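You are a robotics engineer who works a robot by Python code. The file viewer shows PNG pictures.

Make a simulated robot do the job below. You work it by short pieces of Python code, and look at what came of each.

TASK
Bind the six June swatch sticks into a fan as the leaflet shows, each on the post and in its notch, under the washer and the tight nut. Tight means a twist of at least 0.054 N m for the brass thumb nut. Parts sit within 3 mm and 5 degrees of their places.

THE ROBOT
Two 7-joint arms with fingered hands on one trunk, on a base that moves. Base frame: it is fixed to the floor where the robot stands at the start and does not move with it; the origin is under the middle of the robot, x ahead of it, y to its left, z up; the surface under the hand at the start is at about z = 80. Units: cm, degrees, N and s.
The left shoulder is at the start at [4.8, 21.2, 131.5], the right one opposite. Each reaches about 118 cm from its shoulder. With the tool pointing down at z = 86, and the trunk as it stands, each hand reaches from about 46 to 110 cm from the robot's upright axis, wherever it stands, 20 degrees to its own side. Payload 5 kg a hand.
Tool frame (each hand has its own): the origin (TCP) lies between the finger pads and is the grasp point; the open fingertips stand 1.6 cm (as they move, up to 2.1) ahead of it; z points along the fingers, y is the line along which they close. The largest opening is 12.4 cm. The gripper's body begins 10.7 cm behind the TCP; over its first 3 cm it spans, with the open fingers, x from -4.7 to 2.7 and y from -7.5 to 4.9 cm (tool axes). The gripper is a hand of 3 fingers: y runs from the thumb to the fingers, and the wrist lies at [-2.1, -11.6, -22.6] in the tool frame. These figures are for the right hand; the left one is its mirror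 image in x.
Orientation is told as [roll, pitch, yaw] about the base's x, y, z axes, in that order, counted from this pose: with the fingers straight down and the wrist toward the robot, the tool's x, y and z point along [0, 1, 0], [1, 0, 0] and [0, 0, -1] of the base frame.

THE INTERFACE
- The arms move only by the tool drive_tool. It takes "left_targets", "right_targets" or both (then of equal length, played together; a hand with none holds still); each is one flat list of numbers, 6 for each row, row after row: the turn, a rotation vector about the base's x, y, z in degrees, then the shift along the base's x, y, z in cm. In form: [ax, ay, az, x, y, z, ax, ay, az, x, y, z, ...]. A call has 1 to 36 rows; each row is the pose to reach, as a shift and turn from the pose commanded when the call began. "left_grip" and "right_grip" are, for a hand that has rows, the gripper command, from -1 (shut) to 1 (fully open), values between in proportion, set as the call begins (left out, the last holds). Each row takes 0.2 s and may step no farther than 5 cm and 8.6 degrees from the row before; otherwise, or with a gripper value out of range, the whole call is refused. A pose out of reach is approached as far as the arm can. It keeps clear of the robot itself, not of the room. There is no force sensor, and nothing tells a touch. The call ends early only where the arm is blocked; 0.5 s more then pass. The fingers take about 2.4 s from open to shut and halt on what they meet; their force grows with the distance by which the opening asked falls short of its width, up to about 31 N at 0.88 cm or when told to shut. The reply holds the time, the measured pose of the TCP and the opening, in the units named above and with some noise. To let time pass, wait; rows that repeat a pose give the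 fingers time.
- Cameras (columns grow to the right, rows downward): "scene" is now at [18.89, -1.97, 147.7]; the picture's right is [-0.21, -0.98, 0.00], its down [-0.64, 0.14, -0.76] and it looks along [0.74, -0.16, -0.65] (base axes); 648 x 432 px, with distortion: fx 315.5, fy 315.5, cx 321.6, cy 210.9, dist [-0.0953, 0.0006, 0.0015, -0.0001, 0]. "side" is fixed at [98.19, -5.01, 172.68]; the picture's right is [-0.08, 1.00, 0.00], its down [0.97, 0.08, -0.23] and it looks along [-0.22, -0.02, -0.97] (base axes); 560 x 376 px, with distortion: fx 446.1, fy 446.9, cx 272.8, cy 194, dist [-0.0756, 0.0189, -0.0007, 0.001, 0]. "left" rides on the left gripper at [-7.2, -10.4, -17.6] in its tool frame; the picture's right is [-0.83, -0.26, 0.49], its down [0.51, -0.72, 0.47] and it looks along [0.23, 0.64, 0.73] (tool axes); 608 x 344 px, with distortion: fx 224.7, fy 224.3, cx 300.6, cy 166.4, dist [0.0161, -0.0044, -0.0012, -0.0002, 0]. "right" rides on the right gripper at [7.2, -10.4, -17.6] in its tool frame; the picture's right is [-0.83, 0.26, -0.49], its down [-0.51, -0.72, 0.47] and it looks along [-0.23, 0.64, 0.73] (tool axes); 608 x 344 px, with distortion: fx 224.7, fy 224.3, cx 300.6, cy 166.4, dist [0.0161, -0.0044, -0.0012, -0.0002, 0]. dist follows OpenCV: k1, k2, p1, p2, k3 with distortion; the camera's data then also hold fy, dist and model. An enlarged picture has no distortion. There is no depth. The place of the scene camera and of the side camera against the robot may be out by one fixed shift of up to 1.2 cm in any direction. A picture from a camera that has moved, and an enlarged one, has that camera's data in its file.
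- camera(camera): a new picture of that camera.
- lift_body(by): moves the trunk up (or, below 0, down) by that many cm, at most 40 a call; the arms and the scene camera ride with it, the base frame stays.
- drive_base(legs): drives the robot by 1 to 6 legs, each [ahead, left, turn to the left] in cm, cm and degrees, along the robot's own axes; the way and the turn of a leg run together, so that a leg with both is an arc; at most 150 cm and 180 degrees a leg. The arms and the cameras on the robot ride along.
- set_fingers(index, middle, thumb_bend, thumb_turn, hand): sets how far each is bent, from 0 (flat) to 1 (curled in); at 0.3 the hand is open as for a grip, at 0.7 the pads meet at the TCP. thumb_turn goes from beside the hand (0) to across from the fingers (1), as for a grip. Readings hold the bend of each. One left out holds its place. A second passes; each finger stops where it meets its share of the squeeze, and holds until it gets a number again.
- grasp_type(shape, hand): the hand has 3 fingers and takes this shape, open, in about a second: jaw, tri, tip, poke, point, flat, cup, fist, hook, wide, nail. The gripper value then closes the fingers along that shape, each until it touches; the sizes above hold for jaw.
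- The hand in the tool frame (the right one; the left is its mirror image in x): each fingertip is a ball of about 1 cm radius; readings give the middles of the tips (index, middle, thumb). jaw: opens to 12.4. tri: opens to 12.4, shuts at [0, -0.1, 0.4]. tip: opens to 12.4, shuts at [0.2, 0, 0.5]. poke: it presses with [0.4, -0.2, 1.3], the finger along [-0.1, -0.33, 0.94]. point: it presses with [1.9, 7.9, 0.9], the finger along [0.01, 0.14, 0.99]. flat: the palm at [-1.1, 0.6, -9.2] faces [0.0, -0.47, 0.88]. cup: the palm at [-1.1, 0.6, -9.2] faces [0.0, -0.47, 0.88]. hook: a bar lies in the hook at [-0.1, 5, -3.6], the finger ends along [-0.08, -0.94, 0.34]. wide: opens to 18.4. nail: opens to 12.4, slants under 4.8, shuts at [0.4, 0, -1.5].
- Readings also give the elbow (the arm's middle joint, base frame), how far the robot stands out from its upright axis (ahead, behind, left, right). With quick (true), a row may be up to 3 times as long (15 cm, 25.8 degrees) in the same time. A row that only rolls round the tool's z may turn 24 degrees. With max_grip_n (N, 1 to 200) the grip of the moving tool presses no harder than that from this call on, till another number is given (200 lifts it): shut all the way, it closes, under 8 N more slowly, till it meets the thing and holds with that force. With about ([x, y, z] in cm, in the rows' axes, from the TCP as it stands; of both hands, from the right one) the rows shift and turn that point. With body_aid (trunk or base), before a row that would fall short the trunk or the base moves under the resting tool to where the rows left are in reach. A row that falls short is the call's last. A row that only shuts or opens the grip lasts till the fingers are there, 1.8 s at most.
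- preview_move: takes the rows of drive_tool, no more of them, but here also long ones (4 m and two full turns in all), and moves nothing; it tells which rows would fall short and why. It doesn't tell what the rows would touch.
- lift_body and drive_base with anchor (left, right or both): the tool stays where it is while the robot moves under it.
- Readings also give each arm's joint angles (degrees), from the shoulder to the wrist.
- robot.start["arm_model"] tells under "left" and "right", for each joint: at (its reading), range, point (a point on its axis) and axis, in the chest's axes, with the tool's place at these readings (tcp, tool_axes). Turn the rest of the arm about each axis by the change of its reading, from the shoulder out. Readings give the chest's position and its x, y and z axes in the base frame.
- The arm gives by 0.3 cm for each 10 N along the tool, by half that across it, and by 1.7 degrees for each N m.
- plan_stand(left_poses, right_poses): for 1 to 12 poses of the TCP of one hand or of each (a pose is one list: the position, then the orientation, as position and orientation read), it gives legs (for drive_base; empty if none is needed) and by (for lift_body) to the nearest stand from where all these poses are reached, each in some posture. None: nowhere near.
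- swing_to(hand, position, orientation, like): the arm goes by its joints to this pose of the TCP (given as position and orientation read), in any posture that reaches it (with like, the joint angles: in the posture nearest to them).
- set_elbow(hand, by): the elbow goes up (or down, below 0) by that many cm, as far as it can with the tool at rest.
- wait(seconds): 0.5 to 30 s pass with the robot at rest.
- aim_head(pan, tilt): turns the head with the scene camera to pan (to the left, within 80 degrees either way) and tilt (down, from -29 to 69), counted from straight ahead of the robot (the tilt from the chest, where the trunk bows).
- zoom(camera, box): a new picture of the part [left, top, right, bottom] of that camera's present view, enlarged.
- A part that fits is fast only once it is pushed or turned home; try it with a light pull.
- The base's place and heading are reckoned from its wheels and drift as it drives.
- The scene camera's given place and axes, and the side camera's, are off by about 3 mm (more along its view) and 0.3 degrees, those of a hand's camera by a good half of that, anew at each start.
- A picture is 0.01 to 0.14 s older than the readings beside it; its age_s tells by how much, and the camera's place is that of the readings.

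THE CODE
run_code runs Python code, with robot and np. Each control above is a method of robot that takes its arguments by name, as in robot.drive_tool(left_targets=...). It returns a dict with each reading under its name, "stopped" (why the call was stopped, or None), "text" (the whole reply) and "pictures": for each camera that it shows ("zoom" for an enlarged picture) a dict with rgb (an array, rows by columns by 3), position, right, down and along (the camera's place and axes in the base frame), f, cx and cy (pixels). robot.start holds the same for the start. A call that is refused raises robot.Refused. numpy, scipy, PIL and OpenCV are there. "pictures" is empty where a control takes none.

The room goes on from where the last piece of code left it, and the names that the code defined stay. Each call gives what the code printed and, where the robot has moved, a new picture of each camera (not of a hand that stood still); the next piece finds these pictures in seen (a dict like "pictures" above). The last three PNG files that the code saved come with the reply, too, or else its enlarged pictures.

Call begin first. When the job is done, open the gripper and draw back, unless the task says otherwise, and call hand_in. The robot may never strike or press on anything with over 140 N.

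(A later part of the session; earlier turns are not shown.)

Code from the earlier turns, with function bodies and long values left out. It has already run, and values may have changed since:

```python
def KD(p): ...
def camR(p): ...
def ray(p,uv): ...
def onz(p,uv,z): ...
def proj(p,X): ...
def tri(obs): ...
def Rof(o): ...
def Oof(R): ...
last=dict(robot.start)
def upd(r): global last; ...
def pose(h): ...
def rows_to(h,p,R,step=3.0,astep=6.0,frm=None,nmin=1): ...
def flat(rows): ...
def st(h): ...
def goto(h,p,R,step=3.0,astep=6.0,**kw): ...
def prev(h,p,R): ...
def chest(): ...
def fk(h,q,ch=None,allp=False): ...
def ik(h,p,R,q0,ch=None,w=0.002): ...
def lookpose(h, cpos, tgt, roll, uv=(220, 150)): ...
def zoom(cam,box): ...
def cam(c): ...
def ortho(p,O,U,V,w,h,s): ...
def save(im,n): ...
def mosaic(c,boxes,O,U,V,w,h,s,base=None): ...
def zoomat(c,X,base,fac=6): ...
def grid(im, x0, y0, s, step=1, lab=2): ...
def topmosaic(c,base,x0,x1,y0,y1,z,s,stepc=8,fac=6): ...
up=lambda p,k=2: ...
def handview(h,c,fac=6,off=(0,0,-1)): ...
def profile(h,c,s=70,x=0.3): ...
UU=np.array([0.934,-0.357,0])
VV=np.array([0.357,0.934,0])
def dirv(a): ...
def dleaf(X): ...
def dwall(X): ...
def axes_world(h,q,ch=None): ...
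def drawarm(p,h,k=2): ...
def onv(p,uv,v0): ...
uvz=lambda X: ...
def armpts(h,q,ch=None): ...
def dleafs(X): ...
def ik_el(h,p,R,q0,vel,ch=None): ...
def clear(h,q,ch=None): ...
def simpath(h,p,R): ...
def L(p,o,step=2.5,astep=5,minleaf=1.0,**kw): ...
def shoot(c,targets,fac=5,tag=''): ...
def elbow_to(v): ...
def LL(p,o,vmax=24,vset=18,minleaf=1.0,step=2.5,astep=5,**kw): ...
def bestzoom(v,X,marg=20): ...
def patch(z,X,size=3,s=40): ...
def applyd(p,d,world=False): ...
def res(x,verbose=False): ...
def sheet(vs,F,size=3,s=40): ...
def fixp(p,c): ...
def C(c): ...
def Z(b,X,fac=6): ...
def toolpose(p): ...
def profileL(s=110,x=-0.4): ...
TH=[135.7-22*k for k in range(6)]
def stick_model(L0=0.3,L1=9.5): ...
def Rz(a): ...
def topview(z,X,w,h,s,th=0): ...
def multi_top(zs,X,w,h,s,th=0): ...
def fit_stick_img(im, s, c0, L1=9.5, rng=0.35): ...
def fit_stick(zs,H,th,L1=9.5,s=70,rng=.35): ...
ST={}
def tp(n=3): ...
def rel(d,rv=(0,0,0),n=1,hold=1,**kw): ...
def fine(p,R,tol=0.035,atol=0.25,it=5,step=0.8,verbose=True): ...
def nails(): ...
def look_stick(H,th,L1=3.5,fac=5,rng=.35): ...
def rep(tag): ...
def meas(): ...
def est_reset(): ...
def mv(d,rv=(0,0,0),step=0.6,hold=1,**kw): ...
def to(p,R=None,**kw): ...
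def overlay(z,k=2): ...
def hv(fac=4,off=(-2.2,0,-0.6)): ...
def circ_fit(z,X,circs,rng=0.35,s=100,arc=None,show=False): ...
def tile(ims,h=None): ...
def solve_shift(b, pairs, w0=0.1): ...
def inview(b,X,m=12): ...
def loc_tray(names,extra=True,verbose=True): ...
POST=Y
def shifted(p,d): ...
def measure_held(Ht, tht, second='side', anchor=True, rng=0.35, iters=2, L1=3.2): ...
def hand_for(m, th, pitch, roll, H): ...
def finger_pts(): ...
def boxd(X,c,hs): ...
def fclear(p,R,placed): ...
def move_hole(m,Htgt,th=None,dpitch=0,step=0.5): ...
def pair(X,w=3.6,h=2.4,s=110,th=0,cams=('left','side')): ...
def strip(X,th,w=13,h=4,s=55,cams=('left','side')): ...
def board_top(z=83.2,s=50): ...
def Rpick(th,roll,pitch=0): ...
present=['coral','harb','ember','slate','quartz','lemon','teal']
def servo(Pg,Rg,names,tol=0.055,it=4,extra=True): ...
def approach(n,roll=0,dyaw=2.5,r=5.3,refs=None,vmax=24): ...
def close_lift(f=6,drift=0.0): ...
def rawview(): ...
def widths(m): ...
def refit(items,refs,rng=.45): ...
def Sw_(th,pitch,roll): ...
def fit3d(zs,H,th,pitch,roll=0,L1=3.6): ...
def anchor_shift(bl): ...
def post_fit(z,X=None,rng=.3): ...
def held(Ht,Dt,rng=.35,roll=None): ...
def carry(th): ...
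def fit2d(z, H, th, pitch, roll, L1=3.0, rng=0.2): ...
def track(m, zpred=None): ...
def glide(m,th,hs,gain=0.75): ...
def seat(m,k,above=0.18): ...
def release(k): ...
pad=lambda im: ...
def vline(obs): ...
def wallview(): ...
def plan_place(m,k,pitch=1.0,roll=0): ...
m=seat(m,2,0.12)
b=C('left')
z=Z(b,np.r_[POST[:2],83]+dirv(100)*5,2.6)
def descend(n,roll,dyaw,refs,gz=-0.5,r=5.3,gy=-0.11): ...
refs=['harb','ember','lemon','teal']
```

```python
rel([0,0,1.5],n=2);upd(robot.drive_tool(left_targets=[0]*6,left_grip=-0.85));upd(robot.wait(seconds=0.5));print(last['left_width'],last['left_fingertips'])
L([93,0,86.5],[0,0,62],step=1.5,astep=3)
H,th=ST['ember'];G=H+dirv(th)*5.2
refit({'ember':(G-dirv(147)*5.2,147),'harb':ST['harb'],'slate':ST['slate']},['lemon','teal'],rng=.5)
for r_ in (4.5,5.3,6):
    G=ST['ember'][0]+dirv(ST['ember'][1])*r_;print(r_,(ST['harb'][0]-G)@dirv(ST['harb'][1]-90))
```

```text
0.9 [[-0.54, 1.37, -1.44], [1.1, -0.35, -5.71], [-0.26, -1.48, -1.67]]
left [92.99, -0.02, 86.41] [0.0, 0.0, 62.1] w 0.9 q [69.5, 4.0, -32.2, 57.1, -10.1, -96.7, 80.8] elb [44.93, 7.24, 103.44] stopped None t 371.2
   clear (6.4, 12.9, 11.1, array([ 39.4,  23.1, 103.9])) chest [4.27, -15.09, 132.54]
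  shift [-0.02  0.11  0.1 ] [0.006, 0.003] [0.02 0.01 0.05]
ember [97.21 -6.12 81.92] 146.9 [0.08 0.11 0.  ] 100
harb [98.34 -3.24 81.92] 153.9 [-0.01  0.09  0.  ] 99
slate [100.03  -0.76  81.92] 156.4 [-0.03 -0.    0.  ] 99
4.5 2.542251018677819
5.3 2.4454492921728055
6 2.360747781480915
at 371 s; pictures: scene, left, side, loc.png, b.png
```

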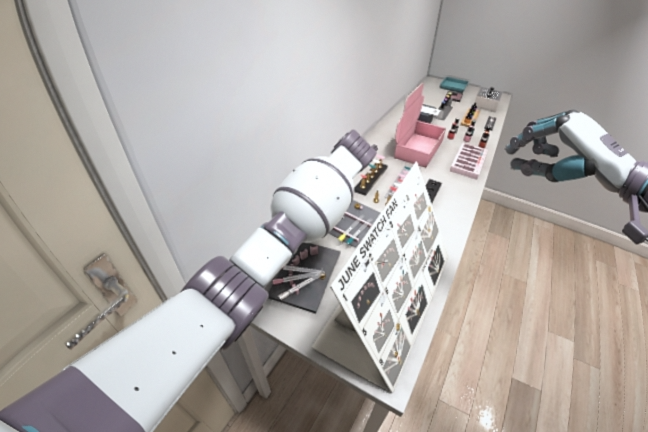

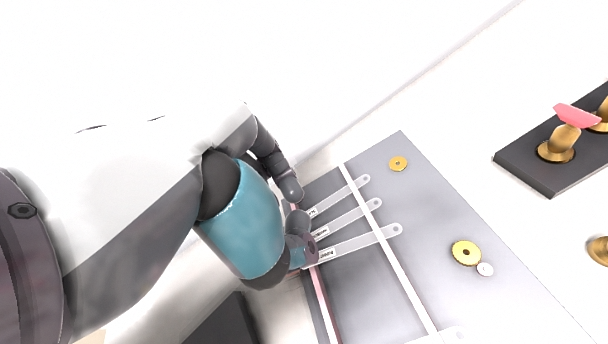

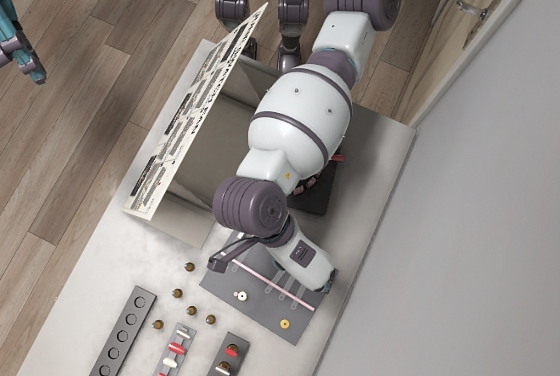

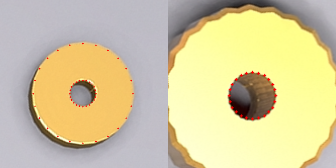

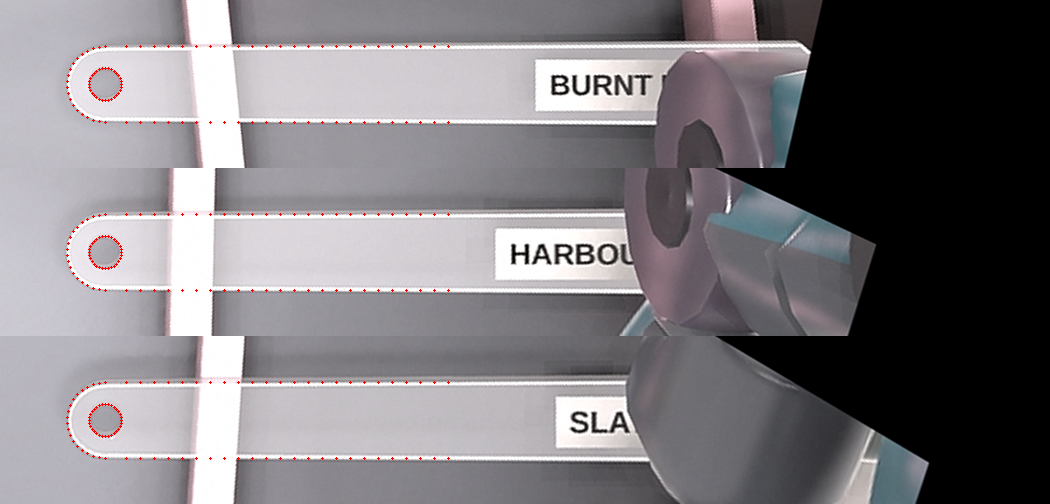

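```python
refs=['harb','lemon','teal','slate']
Pg,Rg=descend('ember',-3,4,refs,gz=-0.42,r=5.4,gy=-0.04)
yv=Rg[:,1]*[1,1,0];rel(-yv*0.85,n=5,hold=1);rel(yv*0.15,hold=2)
P,R=loc_tray(refs);b=C('left');d=P-toolpose(b)[0];H,th=ST['ember'];H=H-yv*0.7
z=shifted(Z(b,H+dirv(th)*2,5),d);Hh,t,sc,o=max((fit_stick([z],H,th+a,3.6,rng=.6) for a in(-4,0,4)),key=lambda f:f[2]);save(o,'b.png')
G=Hh+dirv(t)*5.4-[0,0,.1];print(Hh,t,R.T@(G-P),(ST['harb'][0]-G)@dirv(ST['harb'][1]-90));ST['ember']=(Hh,t);save(overlay(hv()),'a.png')
```

```text
left [92.26, -3.03, 82.99] [0.3, -2.9, 61.3] w 0.9 q [68.0, 1.7, -34.6, 55.0, -13.4, -94.5, 83.9] elb [44.14, 5.54, 102.73] stopped None t 372.6
   clear (3.5, 15.2, 12.8, array([ 39.5,  20.9, 102.8])) chest [4.28, -15.11, 132.54]
  servo [ 0.14  0.01 -0.85] [ 0.02 -0.22 -0.36]
  servo [-0.05  0.01 -0.11] [-0.14 -0.3  -0.4 ]
  servo [-0.04 -0.02 -0.01] [-0.08 -0.25 -0.38]
  mid [ 0.03  0.   -0.25]
  servo [-0.02 -0.04 -0.04] [-0.02 -0.31 -0.37]
  G in tool [-0.4  -0.09 -0.39] 0.98 [[-0.56, 1.52, -1.51], [1.1, -0.35, -5.71], [-0.26, -1.48, -1.67]] (3.8, 15.6, 13.1, array([ 39.5,  20.5, 102.7]))
  shift [0.   0.05 0.05] [0.034, 0.019, 0.016, 0.023, 0.013, 0.02] [0.01 0.01 0.02]
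[96.81 -6.74 81.92] 144.23754790665154 [-0.32  0.12 -0.37] 2.9139955410666945
at 379 s; pictures: scene, left, side, loc.png, b.png, a.png
```

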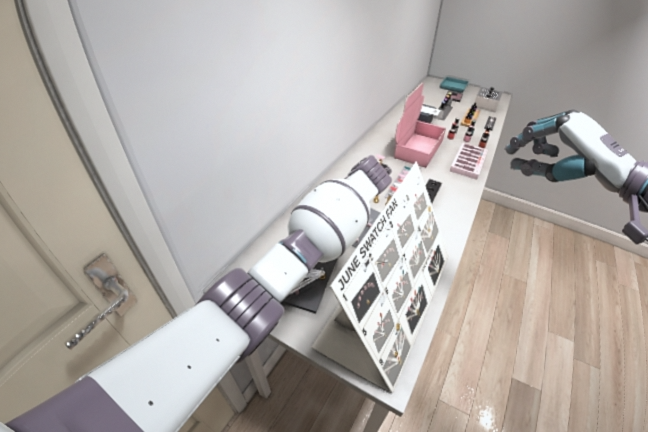

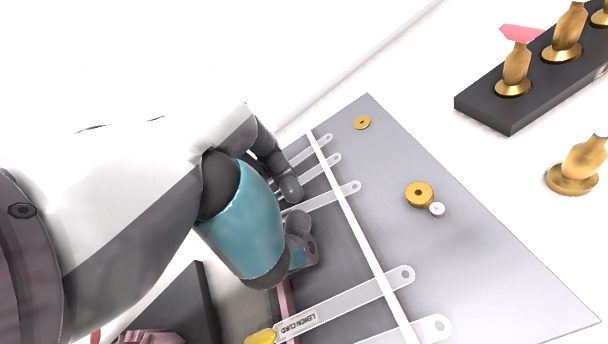

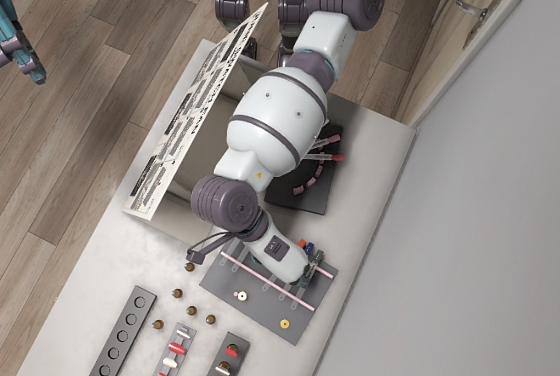

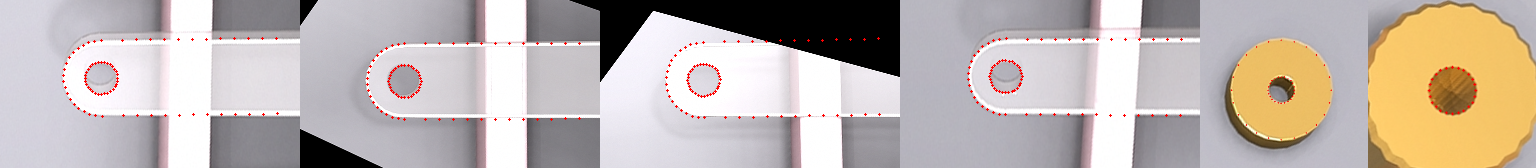

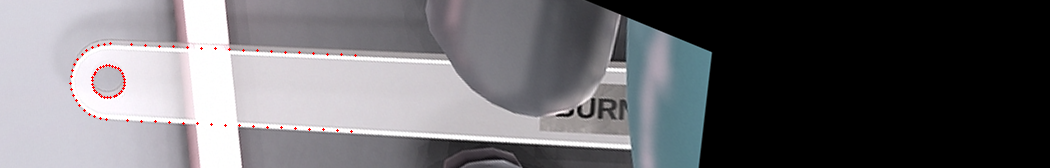

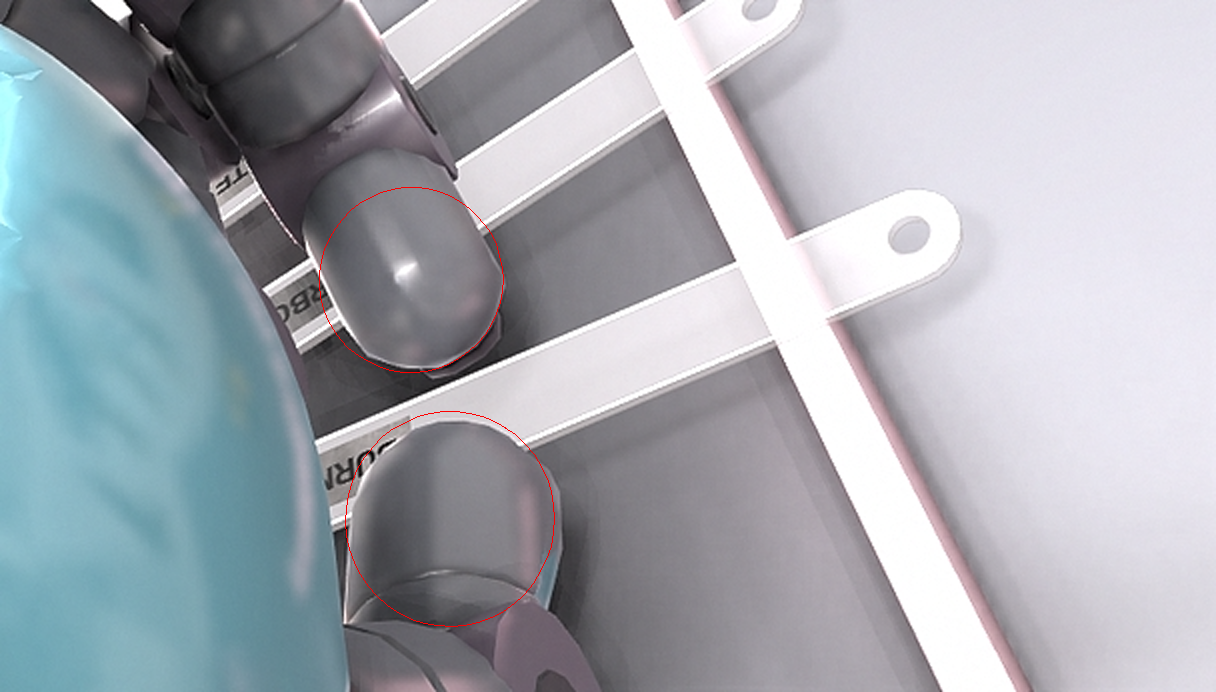

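```python
H,th=ST['ember'];G=H+dirv(th)*5.3-[0,0,.1];Rg=Rpick(th+3.5,-1);Pg=G-Rg@np.array([-0.4,-0.05,-0.57])
rel([0,0,0.6],n=2);servo(Pg+[0,0,0.6],Rg,refs,tol=0.06,it=2);rel([0,0,-0.35],n=2);P,R=loc_tray(refs);print(Pg-P);rel(Pg-P,n=2,hold=2)
P,R=servo(Pg,Rg,refs,it=1,tol=0.06);gz=(R.T@(G-P));print('G in tool',gz,last['left_width'],last['left_fingertips'])
if -0.63<gz[2]<-0.52: close_lift(5,0.3)
```

```text
servo [ 0.11  0.17 -0.16] [-1.71  0.79 -3.55]
  servo [-0.04 -0.01 -0.07] [-0.32  0.14  0.33]
  servo [-0.03 -0.03  0.03] [-0.27  0.12  0.32]
  shift [-0.06  0.02  0.1 ] [0.04, 0.017, 0.02, 0.01, 0.016, 0.019] [0.01 0.01 0.02]
[-0.06 -0.04 -0.28]
  servo [ 0.11 -0.01  0.05] [-0.32  0.24  0.25]
  servo [ 0.05 -0.    0.02] [-0.31  0.16  0.27]
G in tool [-0.45 -0.02 -0.59] 0.91 [[-0.53, 1.5, -1.48], [1.1, -0.35, -5.71], [-0.26, -1.48, -1.67]]
0.36 [[-0.61, 1.05, -1.44], [1.25, -0.39, -6.79], [-0.28, -1.43, -1.61]]
0.34 [[-0.61, 1.05, -1.44], [1.25, -0.39, -6.79], [-0.31, -1.28, -1.74]]
at 387 s; pictures: scene, left, side, loc.png, a.png
```

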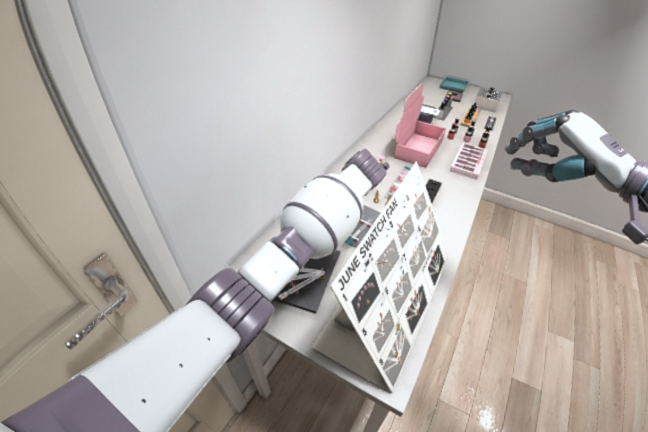

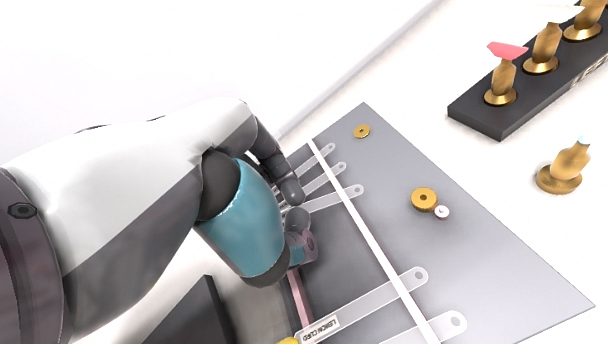

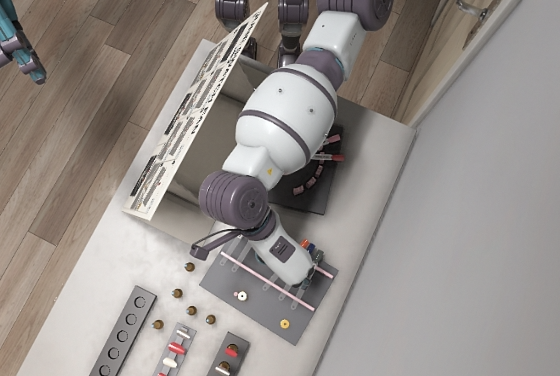

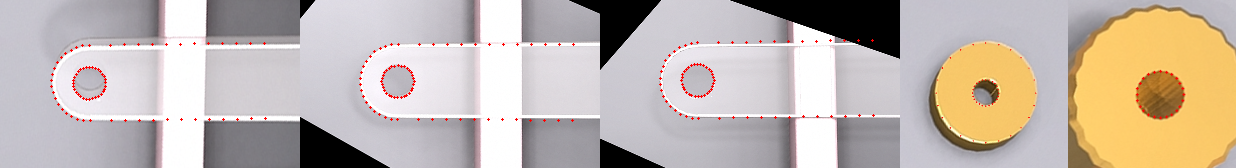

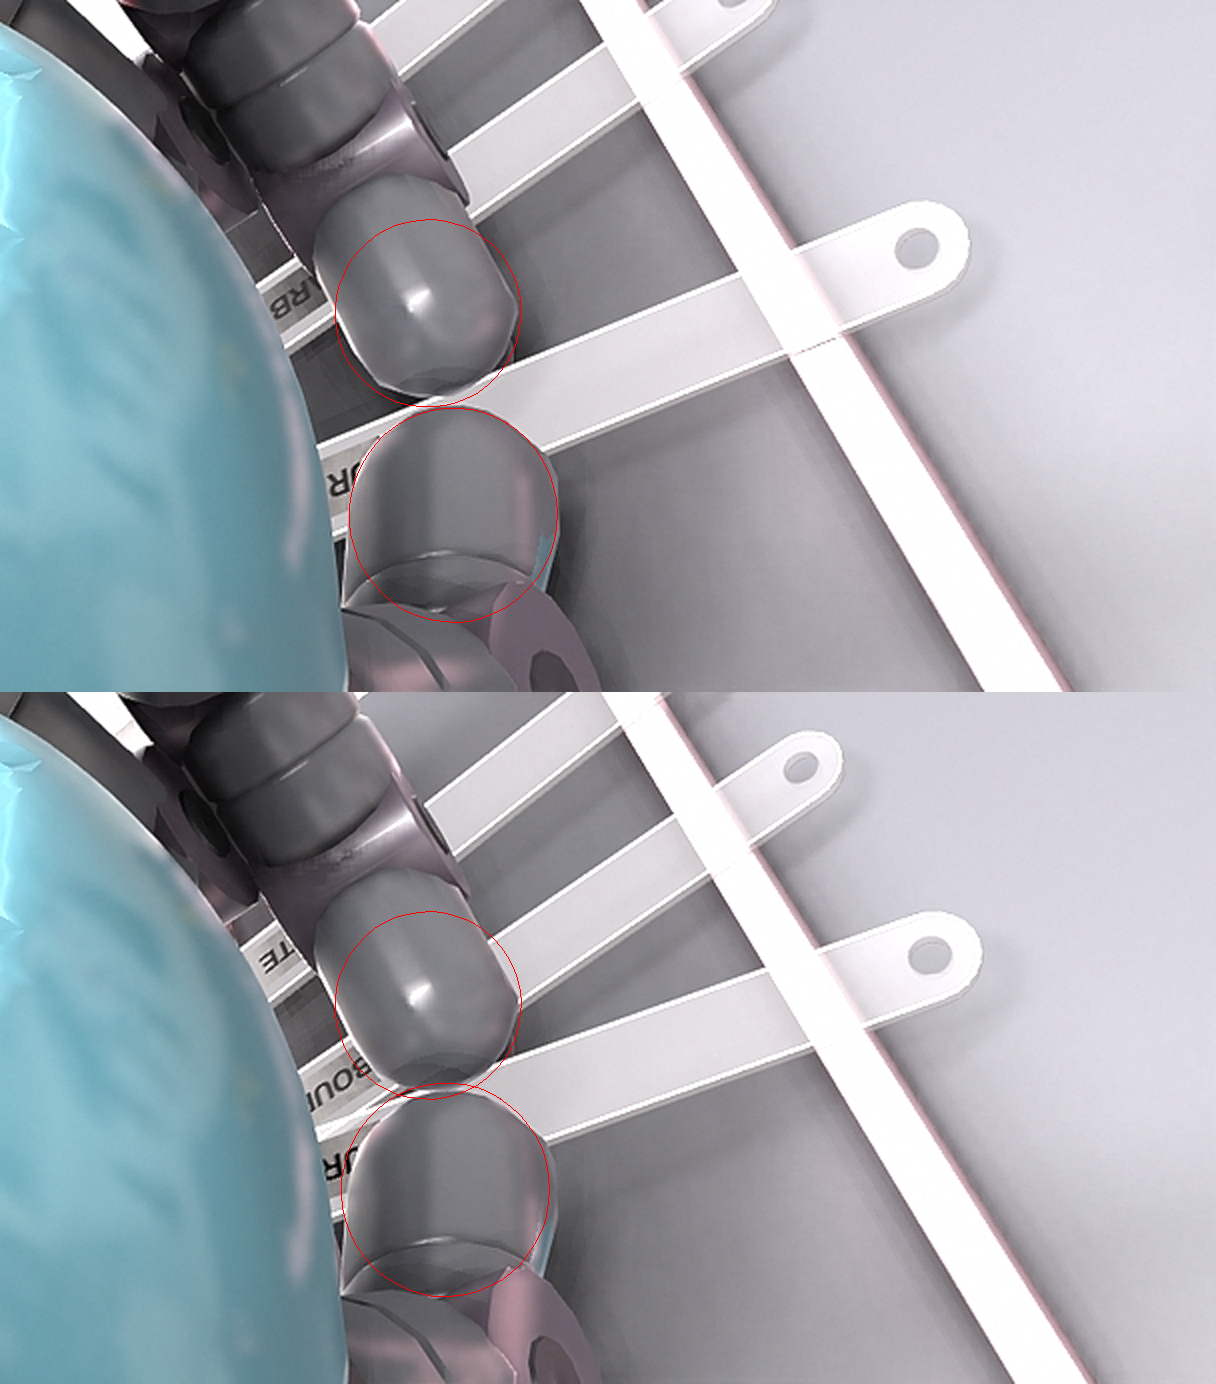

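```python
present.remove('ember');carry(TH[3]+7)
m=held(np.array([-5.6,-0.65,0.1]),np.array([.98,0.13,-0.14]),rng=.5);print(last['left_width'])
```

```text
elbow -3.0 [33.63 18.76 95.79]
left [81.07, 0.03, 89.98] [0.2, -0.5, 38.1] w 0.34 q [50.3, 5.5, -20.1, 93.6, -15.8, -99.4, 50.0] elb [33.69, 9.58, 92.58] stopped None t 391.8
   clear (4.2, 15.2, 11.8, array([28.4, 20.9, 92.8])) chest [4.33, -15.1, 132.45]
   elbow -2.6 [23.8  19.22 89.6 ]
   elbow -1.8 [19.92 19.44 88.23]
left [70.87, 0.67, 87.42] [0.3, -0.3, -14.0] w 0.33 q [36.0, 14.8, -12.5, 110.9, 17.2, -86.2, 5.0] elb [23.04, 17.68, 88.42] stopped None t 398.5
   clear (6.7, 9.4, 6.4, array([15.3, 24.7, 88.6])) chest [4.2, -15.02, 132.55]
  hole-post [-0.38  0.1   2.41] dir 69.7 pitch 9.4 roll 1.0 sc 100 psc 129 shift [0.02 0.07 0.01] tool [-5.65 -0.71  0.01] [ 0.98  0.11 -0.16]
0.33
at 399 s; pictures: scene, left, side, fit.png
```

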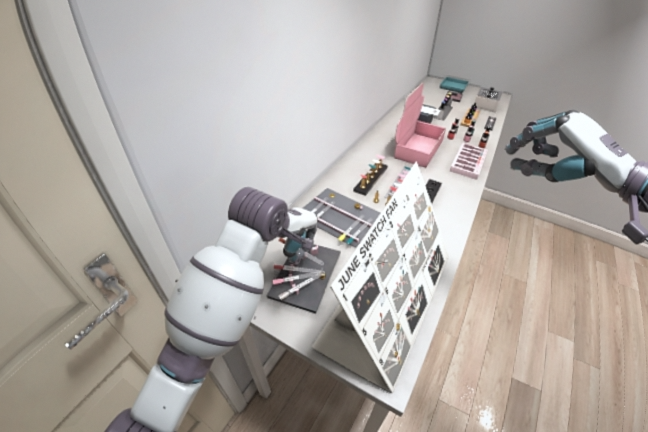

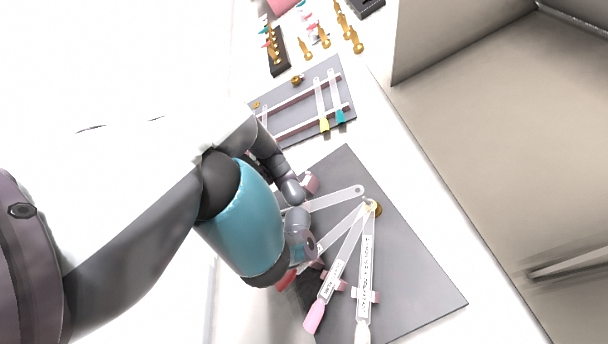

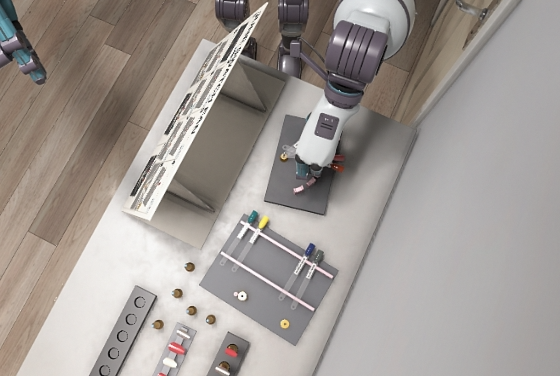

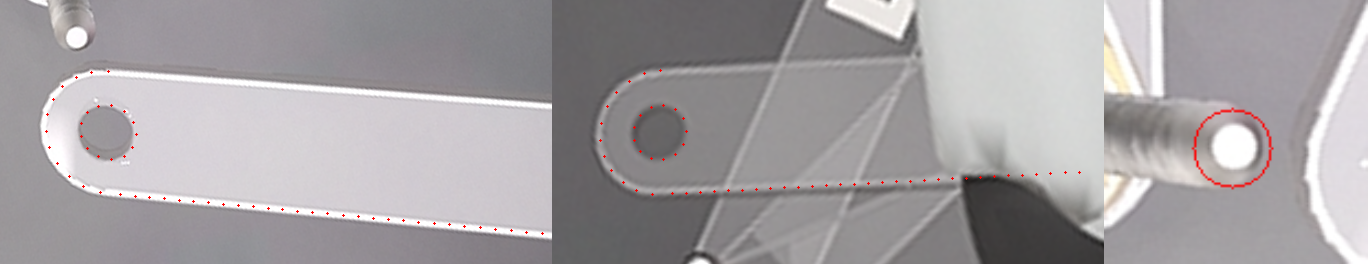

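```python
m0=m;m=plan_place(m,3);m['Ht']=(m['Ht']+m0['Ht'])/2
m=glide(m,TH[3],[1.6,1.15,0.8,0.55,0.36])
```

```text
0.2 [ -8.07   0.9  -13.97] (array([2.1 , 0.62, 0.57, 1.27, 0.08, 0.57]), array([1.74, 0.94, 0.08]))
0.4 [ -8.07   0.9  -13.97] (array([2.23, 0.8 , 0.72, 1.35, 0.1 , 0.65]), array([1.91, 1.14, 0.25]))
0.6 [ -8.07   0.9  -13.97] (array([2.37, 0.99, 0.9 , 1.42, 0.23, 0.74]), array([2.08, 1.33, 0.45]))
left [71.07, 0.64, 86.41] [-8.1, 1.1, -14.1] w 0.33 q [35.7, 13.8, -8.5, 107.7, 24.7, -85.3, 4.5] elb [22.91, 17.01, 88.44] stopped None t 400.2
   clear (9.3, 7.5, 5.2, array([15.4, 24.2, 88.4])) chest [4.2, -14.97, 132.55]
  hole-post [-0.13 -0.02  2.12] dir 69.4 pitch 0.5 roll 0.2 sc 102 psc 115 shift [-0.06  0.2  -0.06] tool [-5.66 -0.63  0.15] [ 0.98  0.12 -0.15]
  hole-post [0.   0.03 1.59] dir 69.2 slip [-0.01 -0.    0.  ] sc 61 42
  hole-post [ 0.03 -0.06  1.15] dir 69.6 slip [-0.01 -0.    0.  ] sc 60 45
  hole-post [ 0.05 -0.01  0.75] dir 69.3 slip [-0.01 -0.    0.  ] sc 58 48
  hole-post [-0.08  0.07  0.55] dir 69.3 slip [-0.01 -0.    0.  ] sc 62 45
  hole-post [-0.06 -0.05  0.4 ] dir 69.5 slip [-0.01 -0.    0.  ] sc 59 45
at 404 s; pictures: scene, left, side, fit.png
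```

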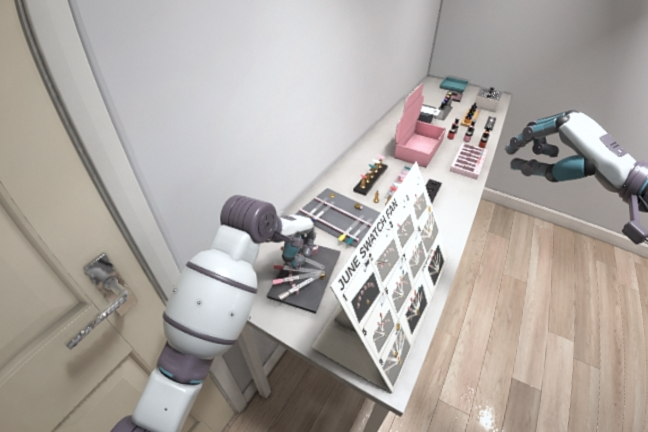

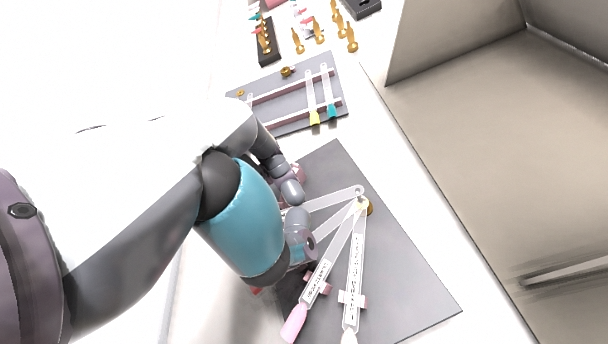

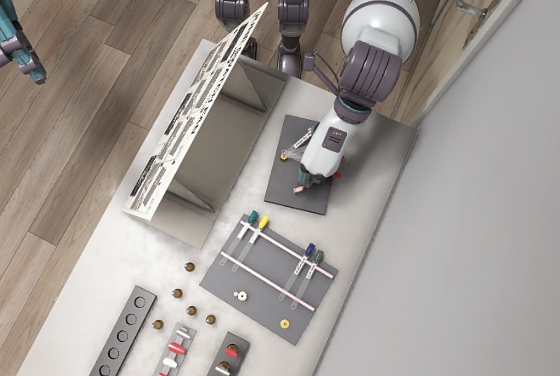

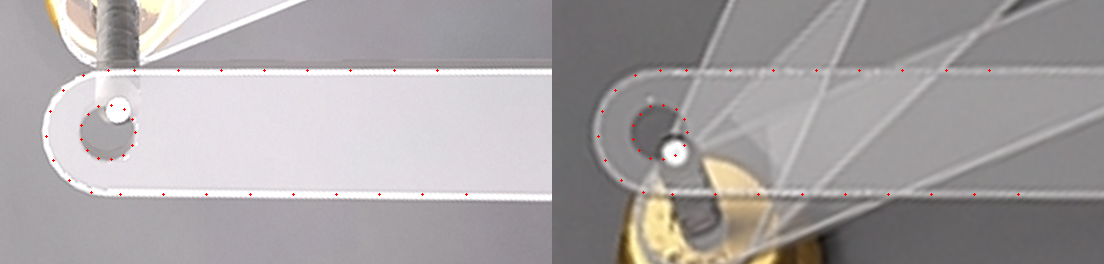

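```python
def thread(m,k,depths):
    for i in range(4):
        if np.linalg.norm((m['H']-POST)[:2])<0.055: break
        m=glide(m,TH[k],[0.27 if i%2==0 else 0.36],gain=0.55)
    else:
        print('not centred');return m
    return glide(m,TH[k],depths,gain=0.5)
m=thread(m,3,[0.03,-0.25,-0.5,-0.75]);print(fclear(m['P'],m['R'],3))
```

```text
hole-post [ 0.01 -0.03  0.28] dir 69.4 slip [-0.01 -0.    0.  ] sc 54 47
  hole-post [-0.01 -0.01  0.02] dir 69.2 slip [-0.01 -0.    0.  ] sc 62 45
  hole-post [-0.01  0.09 -0.24] dir 69.2 slip [-0.01 -0.    0.  ] sc 59 46
  hole-post [ 0.07  0.16 -0.54] dir 69.3 slip [-0.01 -0.    0.  ] sc 59 54
  hole-post [ 0.03  0.16 -0.74] dir 68.2 slip [ 0.01 -0.01 -0.  ] sc 65 51
(array([2.44, 1.12, 0.98, 1.31, 0.21, 0.85]), array([2.24, 1.46, 0.56]))
at 408 s; pictures: scene, left, side, fit.png
```

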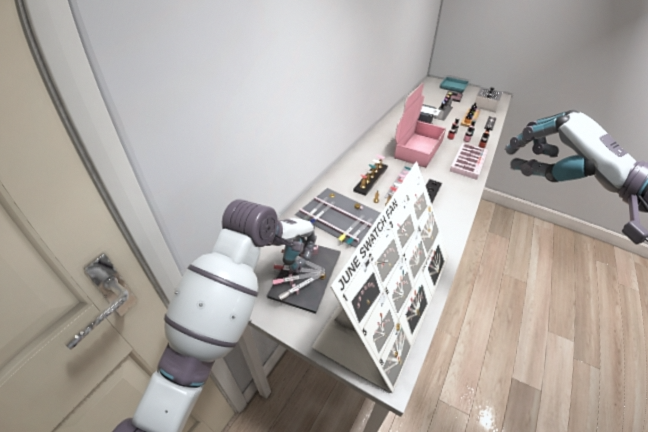

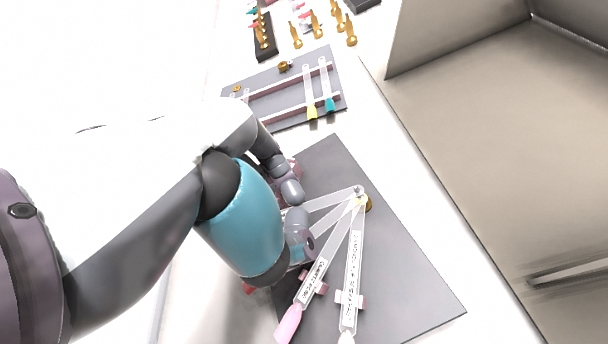

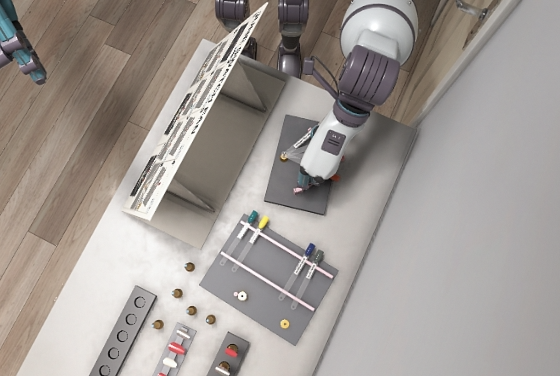

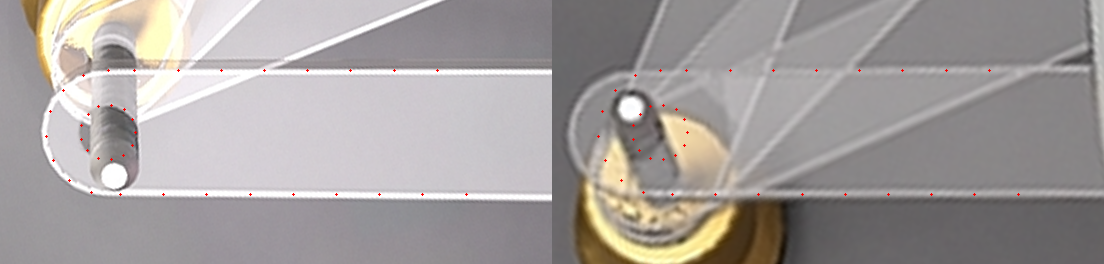

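```python
def post_side():
    b=C('side');Y,sc,o=post_fit(Z(b,POST),rng=.3);print('  post in side view',Y-POST,round(sc));return Y
post_side()
D0=dirv(TH[3]);rel(D0*0.13+[0,0,-0.15],n=2,hold=2);a=pair(POST+D0*.8-[0,0,.9],th=TH[3]);post_side()
rel([0,0,-0.33],n=3,hold=2);save(np.vstack([a,pair(POST+D0*.8-[0,0,1.2],th=TH[3])]),'b.png');post_side()
P,R=meas();print((P+R@m['Ht'])-POST,last['left_fingertips'])
```

```text
post in side view [0.   0.01 0.  ] 229
  post in side view [0.   0.01 0.  ] 230
  post in side view [0.01 0.01 0.  ] 227
[ 0.15 -0.   -1.1 ] [[-0.61, 1.05, -1.44], [1.25, -0.39, -6.79], [-0.31, -1.28, -1.74]]
at 410 s; pictures: scene, left, side, b.png
```

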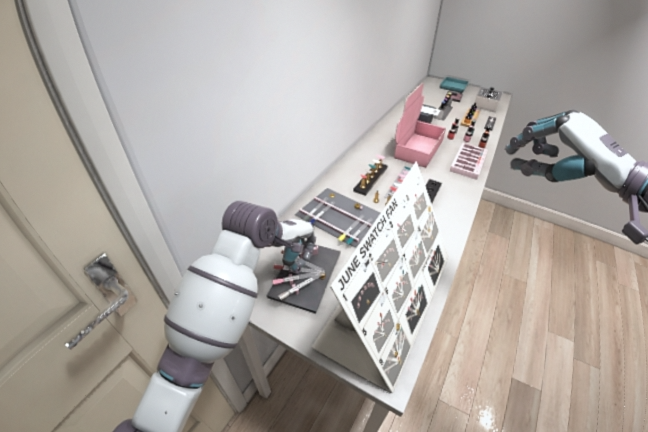

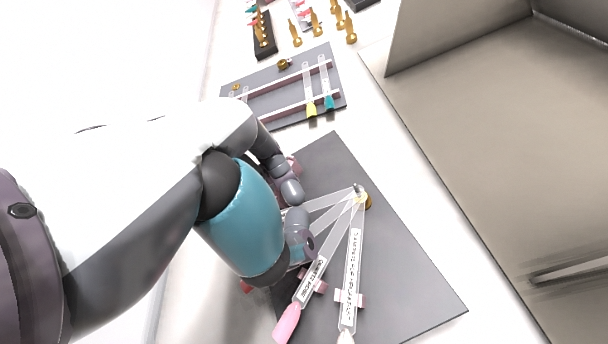

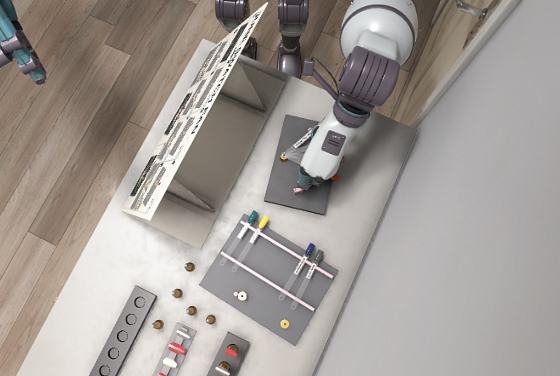

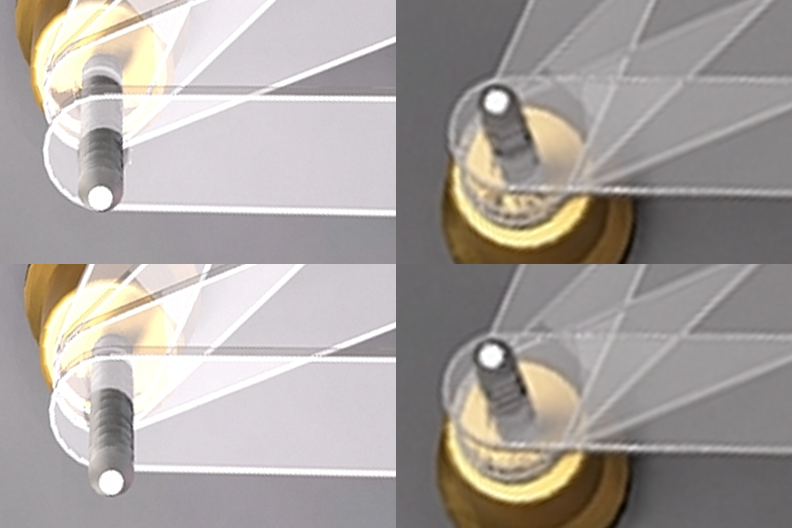

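```python
release(3)
LL([74,6,92],[0,0,5]);b=C('left');z=Z(b,np.r_[POST[:2],83]+dirv(85)*5,2.4);save(up(z),'b.png')
q=np.array(last['left_joint angles'])
c0,C0=chest()
for dx in (0,4,7):
  ch=(c0+UU*dx,C0);q=np.array([55,2,-6,73,44,-100,-91.])
  for n,vv in (('teal',None),('slot',25.6)):
    H,th=ST['teal'];G=H+dirv(th)*5.3
    if vv: G=G+dirv(63)*(vv-G@VV)
    Rg=Rpick(th+180,0);q,e=ik_el('left',G-Rg@np.array([-.4,-.1,-.55]),Rg,q,19,ch);print(dx,n,q.round(),round(e,2),clear('left',q,ch))
```

```text
0.9 [[-0.52, 1.48, -1.38], [1.29, -0.49, -5.68], [-0.37, -1.44, -1.73]]
   elbow -1.3 [17.11 20.56 87.78]
   elbow -1.4 [18.54 21.5  88.11]
left [74.13, 6.13, 91.83] [0.0, -0.1, 5.0] w 0.91 q [40.3, 11.6, -7.8, 109.6, 6.0, -93.1, 15.0] elb [26.52, 15.28, 89.61] stopped None t 418.3
   clear (10.7, 8.2, 7.0, array([19.4, 23.8, 89.4])) chest [4.18, -15.04, 132.46]
0 teal [  88.   -4.  -30.    9.   62.  -89. -114.] 1.48 (7.9, 8.4, 24.1, array([ 47.9,  19.2, 117.6]))
0 slot [  88.   -1.  -29.    9.   61.  -89. -117.] 3.31 (10.4, 2.6, 21.6, array([ 47.2,  22.1, 117.9]))
4 teal [  76.   -5.   -5.   31.   37. -102. -109.] 0.0 (3.8, 7.9, 21.0, array([ 48.1,  19. , 108.8]))
4 slot [  87.   -2.   -1.    9.   33.  -94. -119.] 0.54 (10.3, 1.6, 24.7, array([ 50.8,  22.7, 117.4]))
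7 teal [  69.   -3.   -6.   45.   39. -107. -105.] 0.0 (3.9, 7.9, 19.6, array([ 47.8,  19. , 103.8]))
7 slot [  76.   -6.   17.   33.   14. -107. -118.] 0.0 (3.6, 1.3, 23.1, array([ 51. ,  19. , 108.7]))
at 418 s; pictures: scene, left, side, a.png, b.png
```

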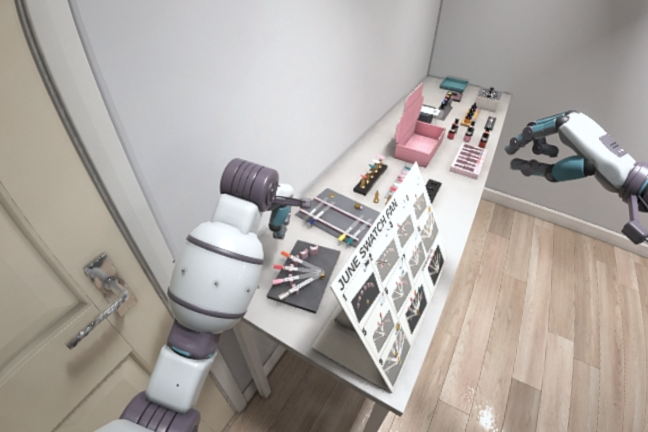

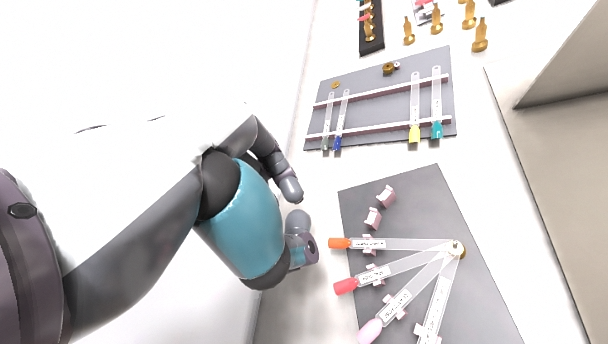

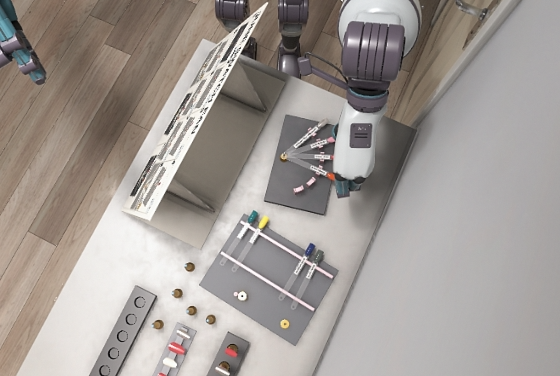

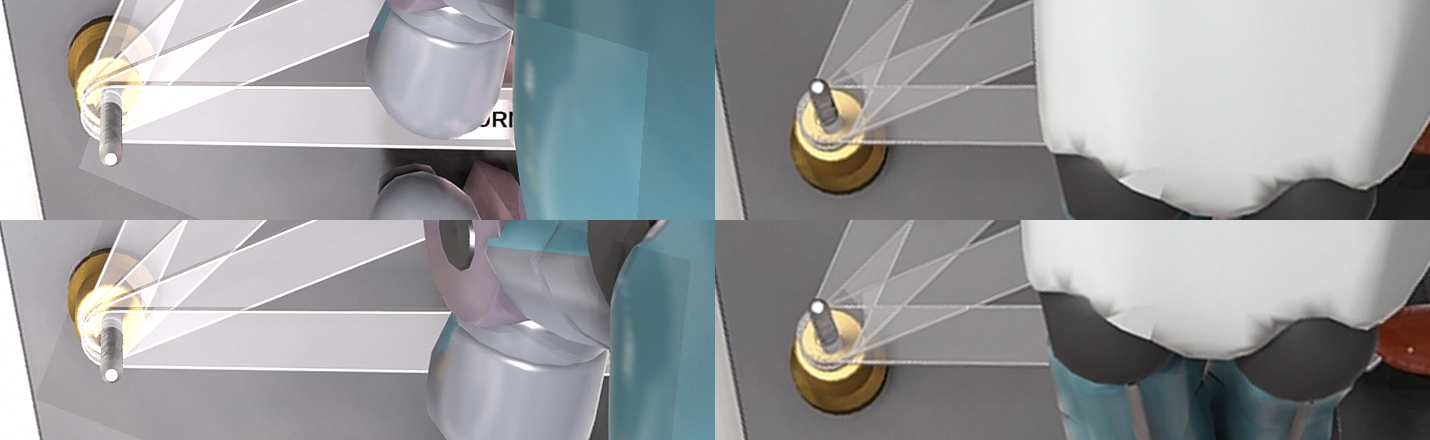

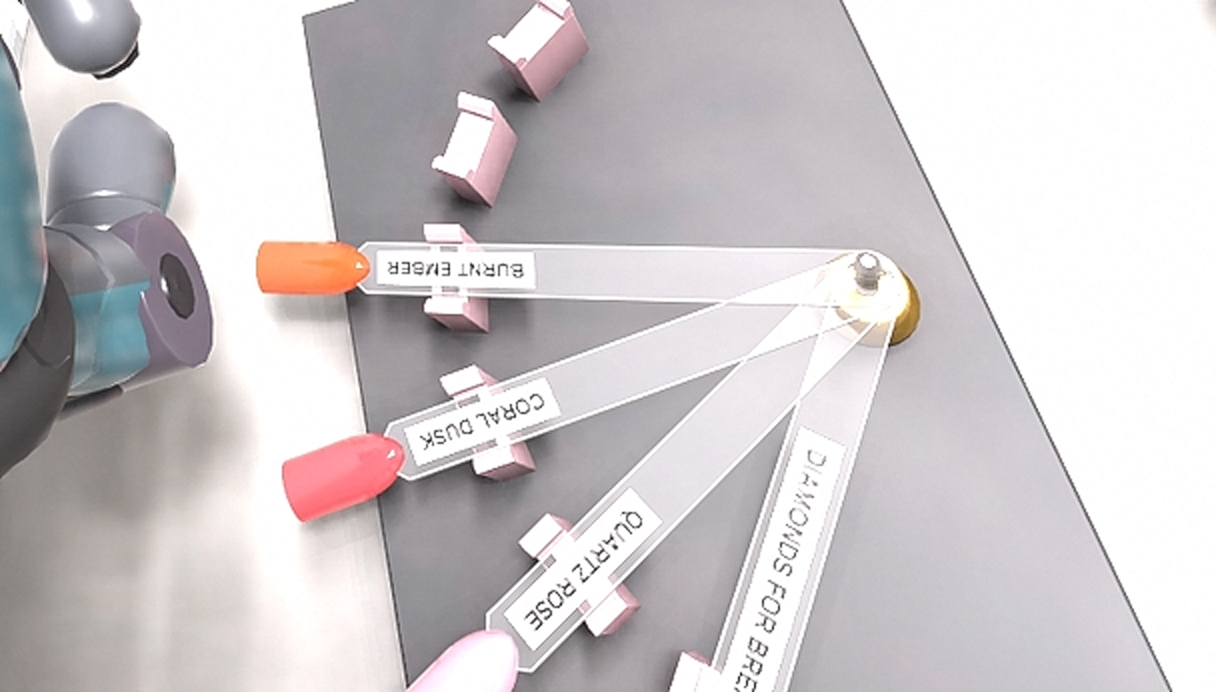

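```python
LL([82,-3,92],[0,0,-15])
r=upd(robot.lift_body(by=-5,anchor='left'));st('left');print(last['chest position'],last['right_position'],last['right_elbow'])
q=np.array([70,2,-6,45,44,-100,-100.])
for n,vv in (('teal',None),('slot',26.5)):
    H,th=ST['teal'];G=H+dirv(th)*5.3
    if vv: G=G+dirv(63)*(vv-G@VV)
    Rg=Rpick(th+183,3);q,e=ik_el('left',G-Rg@np.array([-.4,-.1,-.55]),Rg,q,20);print(n,q.round(),round(e,2),clear('left',q))
H,th=ST['teal'];G=H+dirv(th)*5.3-[0,0,.1];Rg=Rpick(th+183,3);Pg=G-Rg@np.array([-.4,-.17,-.57])
r=prev('left',Pg+[0,0,6],Rg);print(simpath('left',Pg+[0,0,6],Rg))
```

```text
elbow -1.6 [24.24 20.7  90.64]
left [81.88, -2.97, 92.03] [0.4, -0.1, -15.0] w 0.91 q [51.4, 12.3, -17.8, 95.2, 18.8, -85.2, 5.7] elb [34.25, 15.05, 94.02] stopped None t 421.3
   clear (7.9, 8.4, 6.3, array([26.6, 26.4, 94.1])) chest [4.22, -15.08, 132.56]
left [81.87, -2.93, 92.07] [0.2, -0.1, -15.0] w 0.91 q [59.0, 12.5, -16.9, 100.5, 19.7, -91.8, 7.0] elb [37.38, 15.74, 89.76] stopped None t 422.8
[6.18, -14.89, 127.35] [71.91, -38.81, 115.31] [18.54, -79.9, 109.84]
teal [  84.   -4.  -11.   35.   40. -102. -101.] 0.0 (4.7, 8.8, 18.4, array([ 46.7,  20. , 105.2]))
slot [  97.   -2.   -7.    9.   37.  -94. -114.] 0.3 (9.6, 1.5, 22.8, array([ 49.6,  23.1, 115.1]))
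every row is in reach
left fingertips at the last pose, as now bent (base frame): [[86.9, -14.8, 88.5], [89.3, -14.0, 92.9], [88.4, -12.2, 88.9]]
(array([8.7, 4.4, 5.6]), np.float64(0.0), array([  87.,    3.,  -30.,   41.,   62., -102.,  -92.]))
at 423 s; pictures: scene, right, left, side
```

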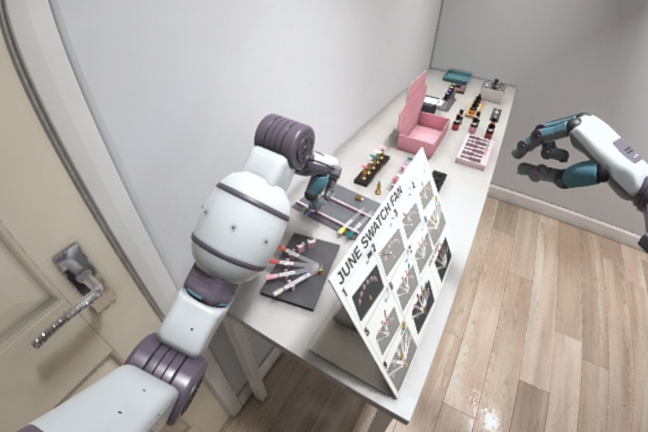

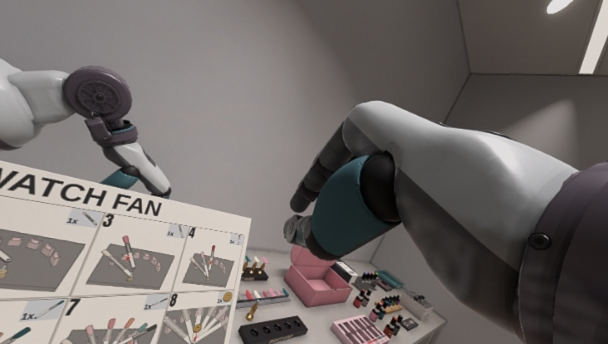

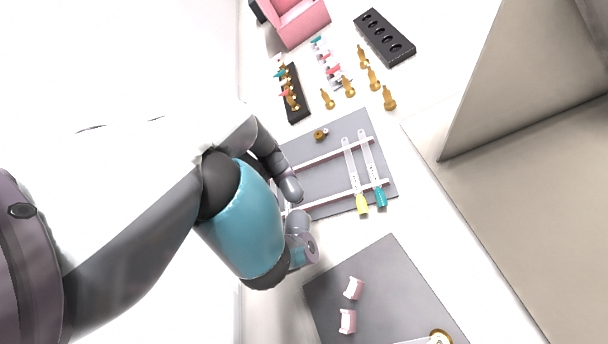

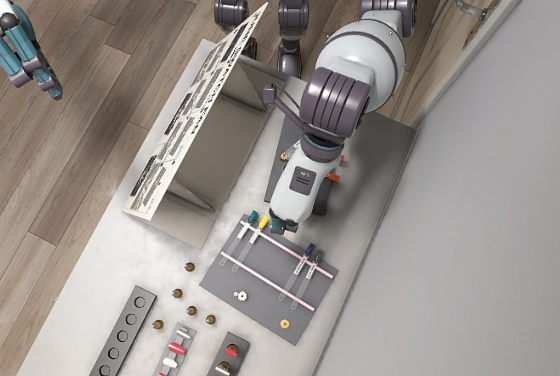

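```python
r=upd(robot.lift_body(by=-2,anchor='left'))
LL([87,-10,90],[0,0,-60],vmax=25,vset=20);LL(Pg+[0,0,4],Rg,vmax=25,vset=20)
b=C('left');save(up(Z(b,G+dirv(th)*4,2.5)),'a.png')
```

```text
elbow -1.8 [32.04 22.42 86.33]
   elbow -1.4 [33.15 23.98 87.57]
   elbow -2.4 [35.85 23.44 89.47]
left [87.04, -9.97, 90.07] [0.3, 0.2, -59.7] w 0.91 q [72.6, 8.4, -17.6, 79.4, 44.6, -91.2, -35.2] elb [44.55, 12.28, 93.21] stopped None t 430.0
   clear (11.8, 6.0, 9.6, array([37.6, 27.2, 93. ])) chest [6.85, -15.06, 124.82]
   elbow -1.3 [38.6  23.24 92.06]
   elbow -2.2 [40.64 23.98 94.81]
   elbow -2.3 [43.42 23.37 98.25]
left [88.04, -13.26, 85.45] [0.3, 3.5, -115.8] w 0.91 q [88.9, 4.3, -32.5, 44.5, 64.8, -101.7, -90.2] elb [52.34, 7.29, 104.14] stopped None t 436.8
   clear (10.3, 7.3, 14.2, array([ 45.9,  25.8, 104.1])) chest [6.7, -15.08, 124.94]
at 437 s; pictures: scene, right, left, side, a.png
```

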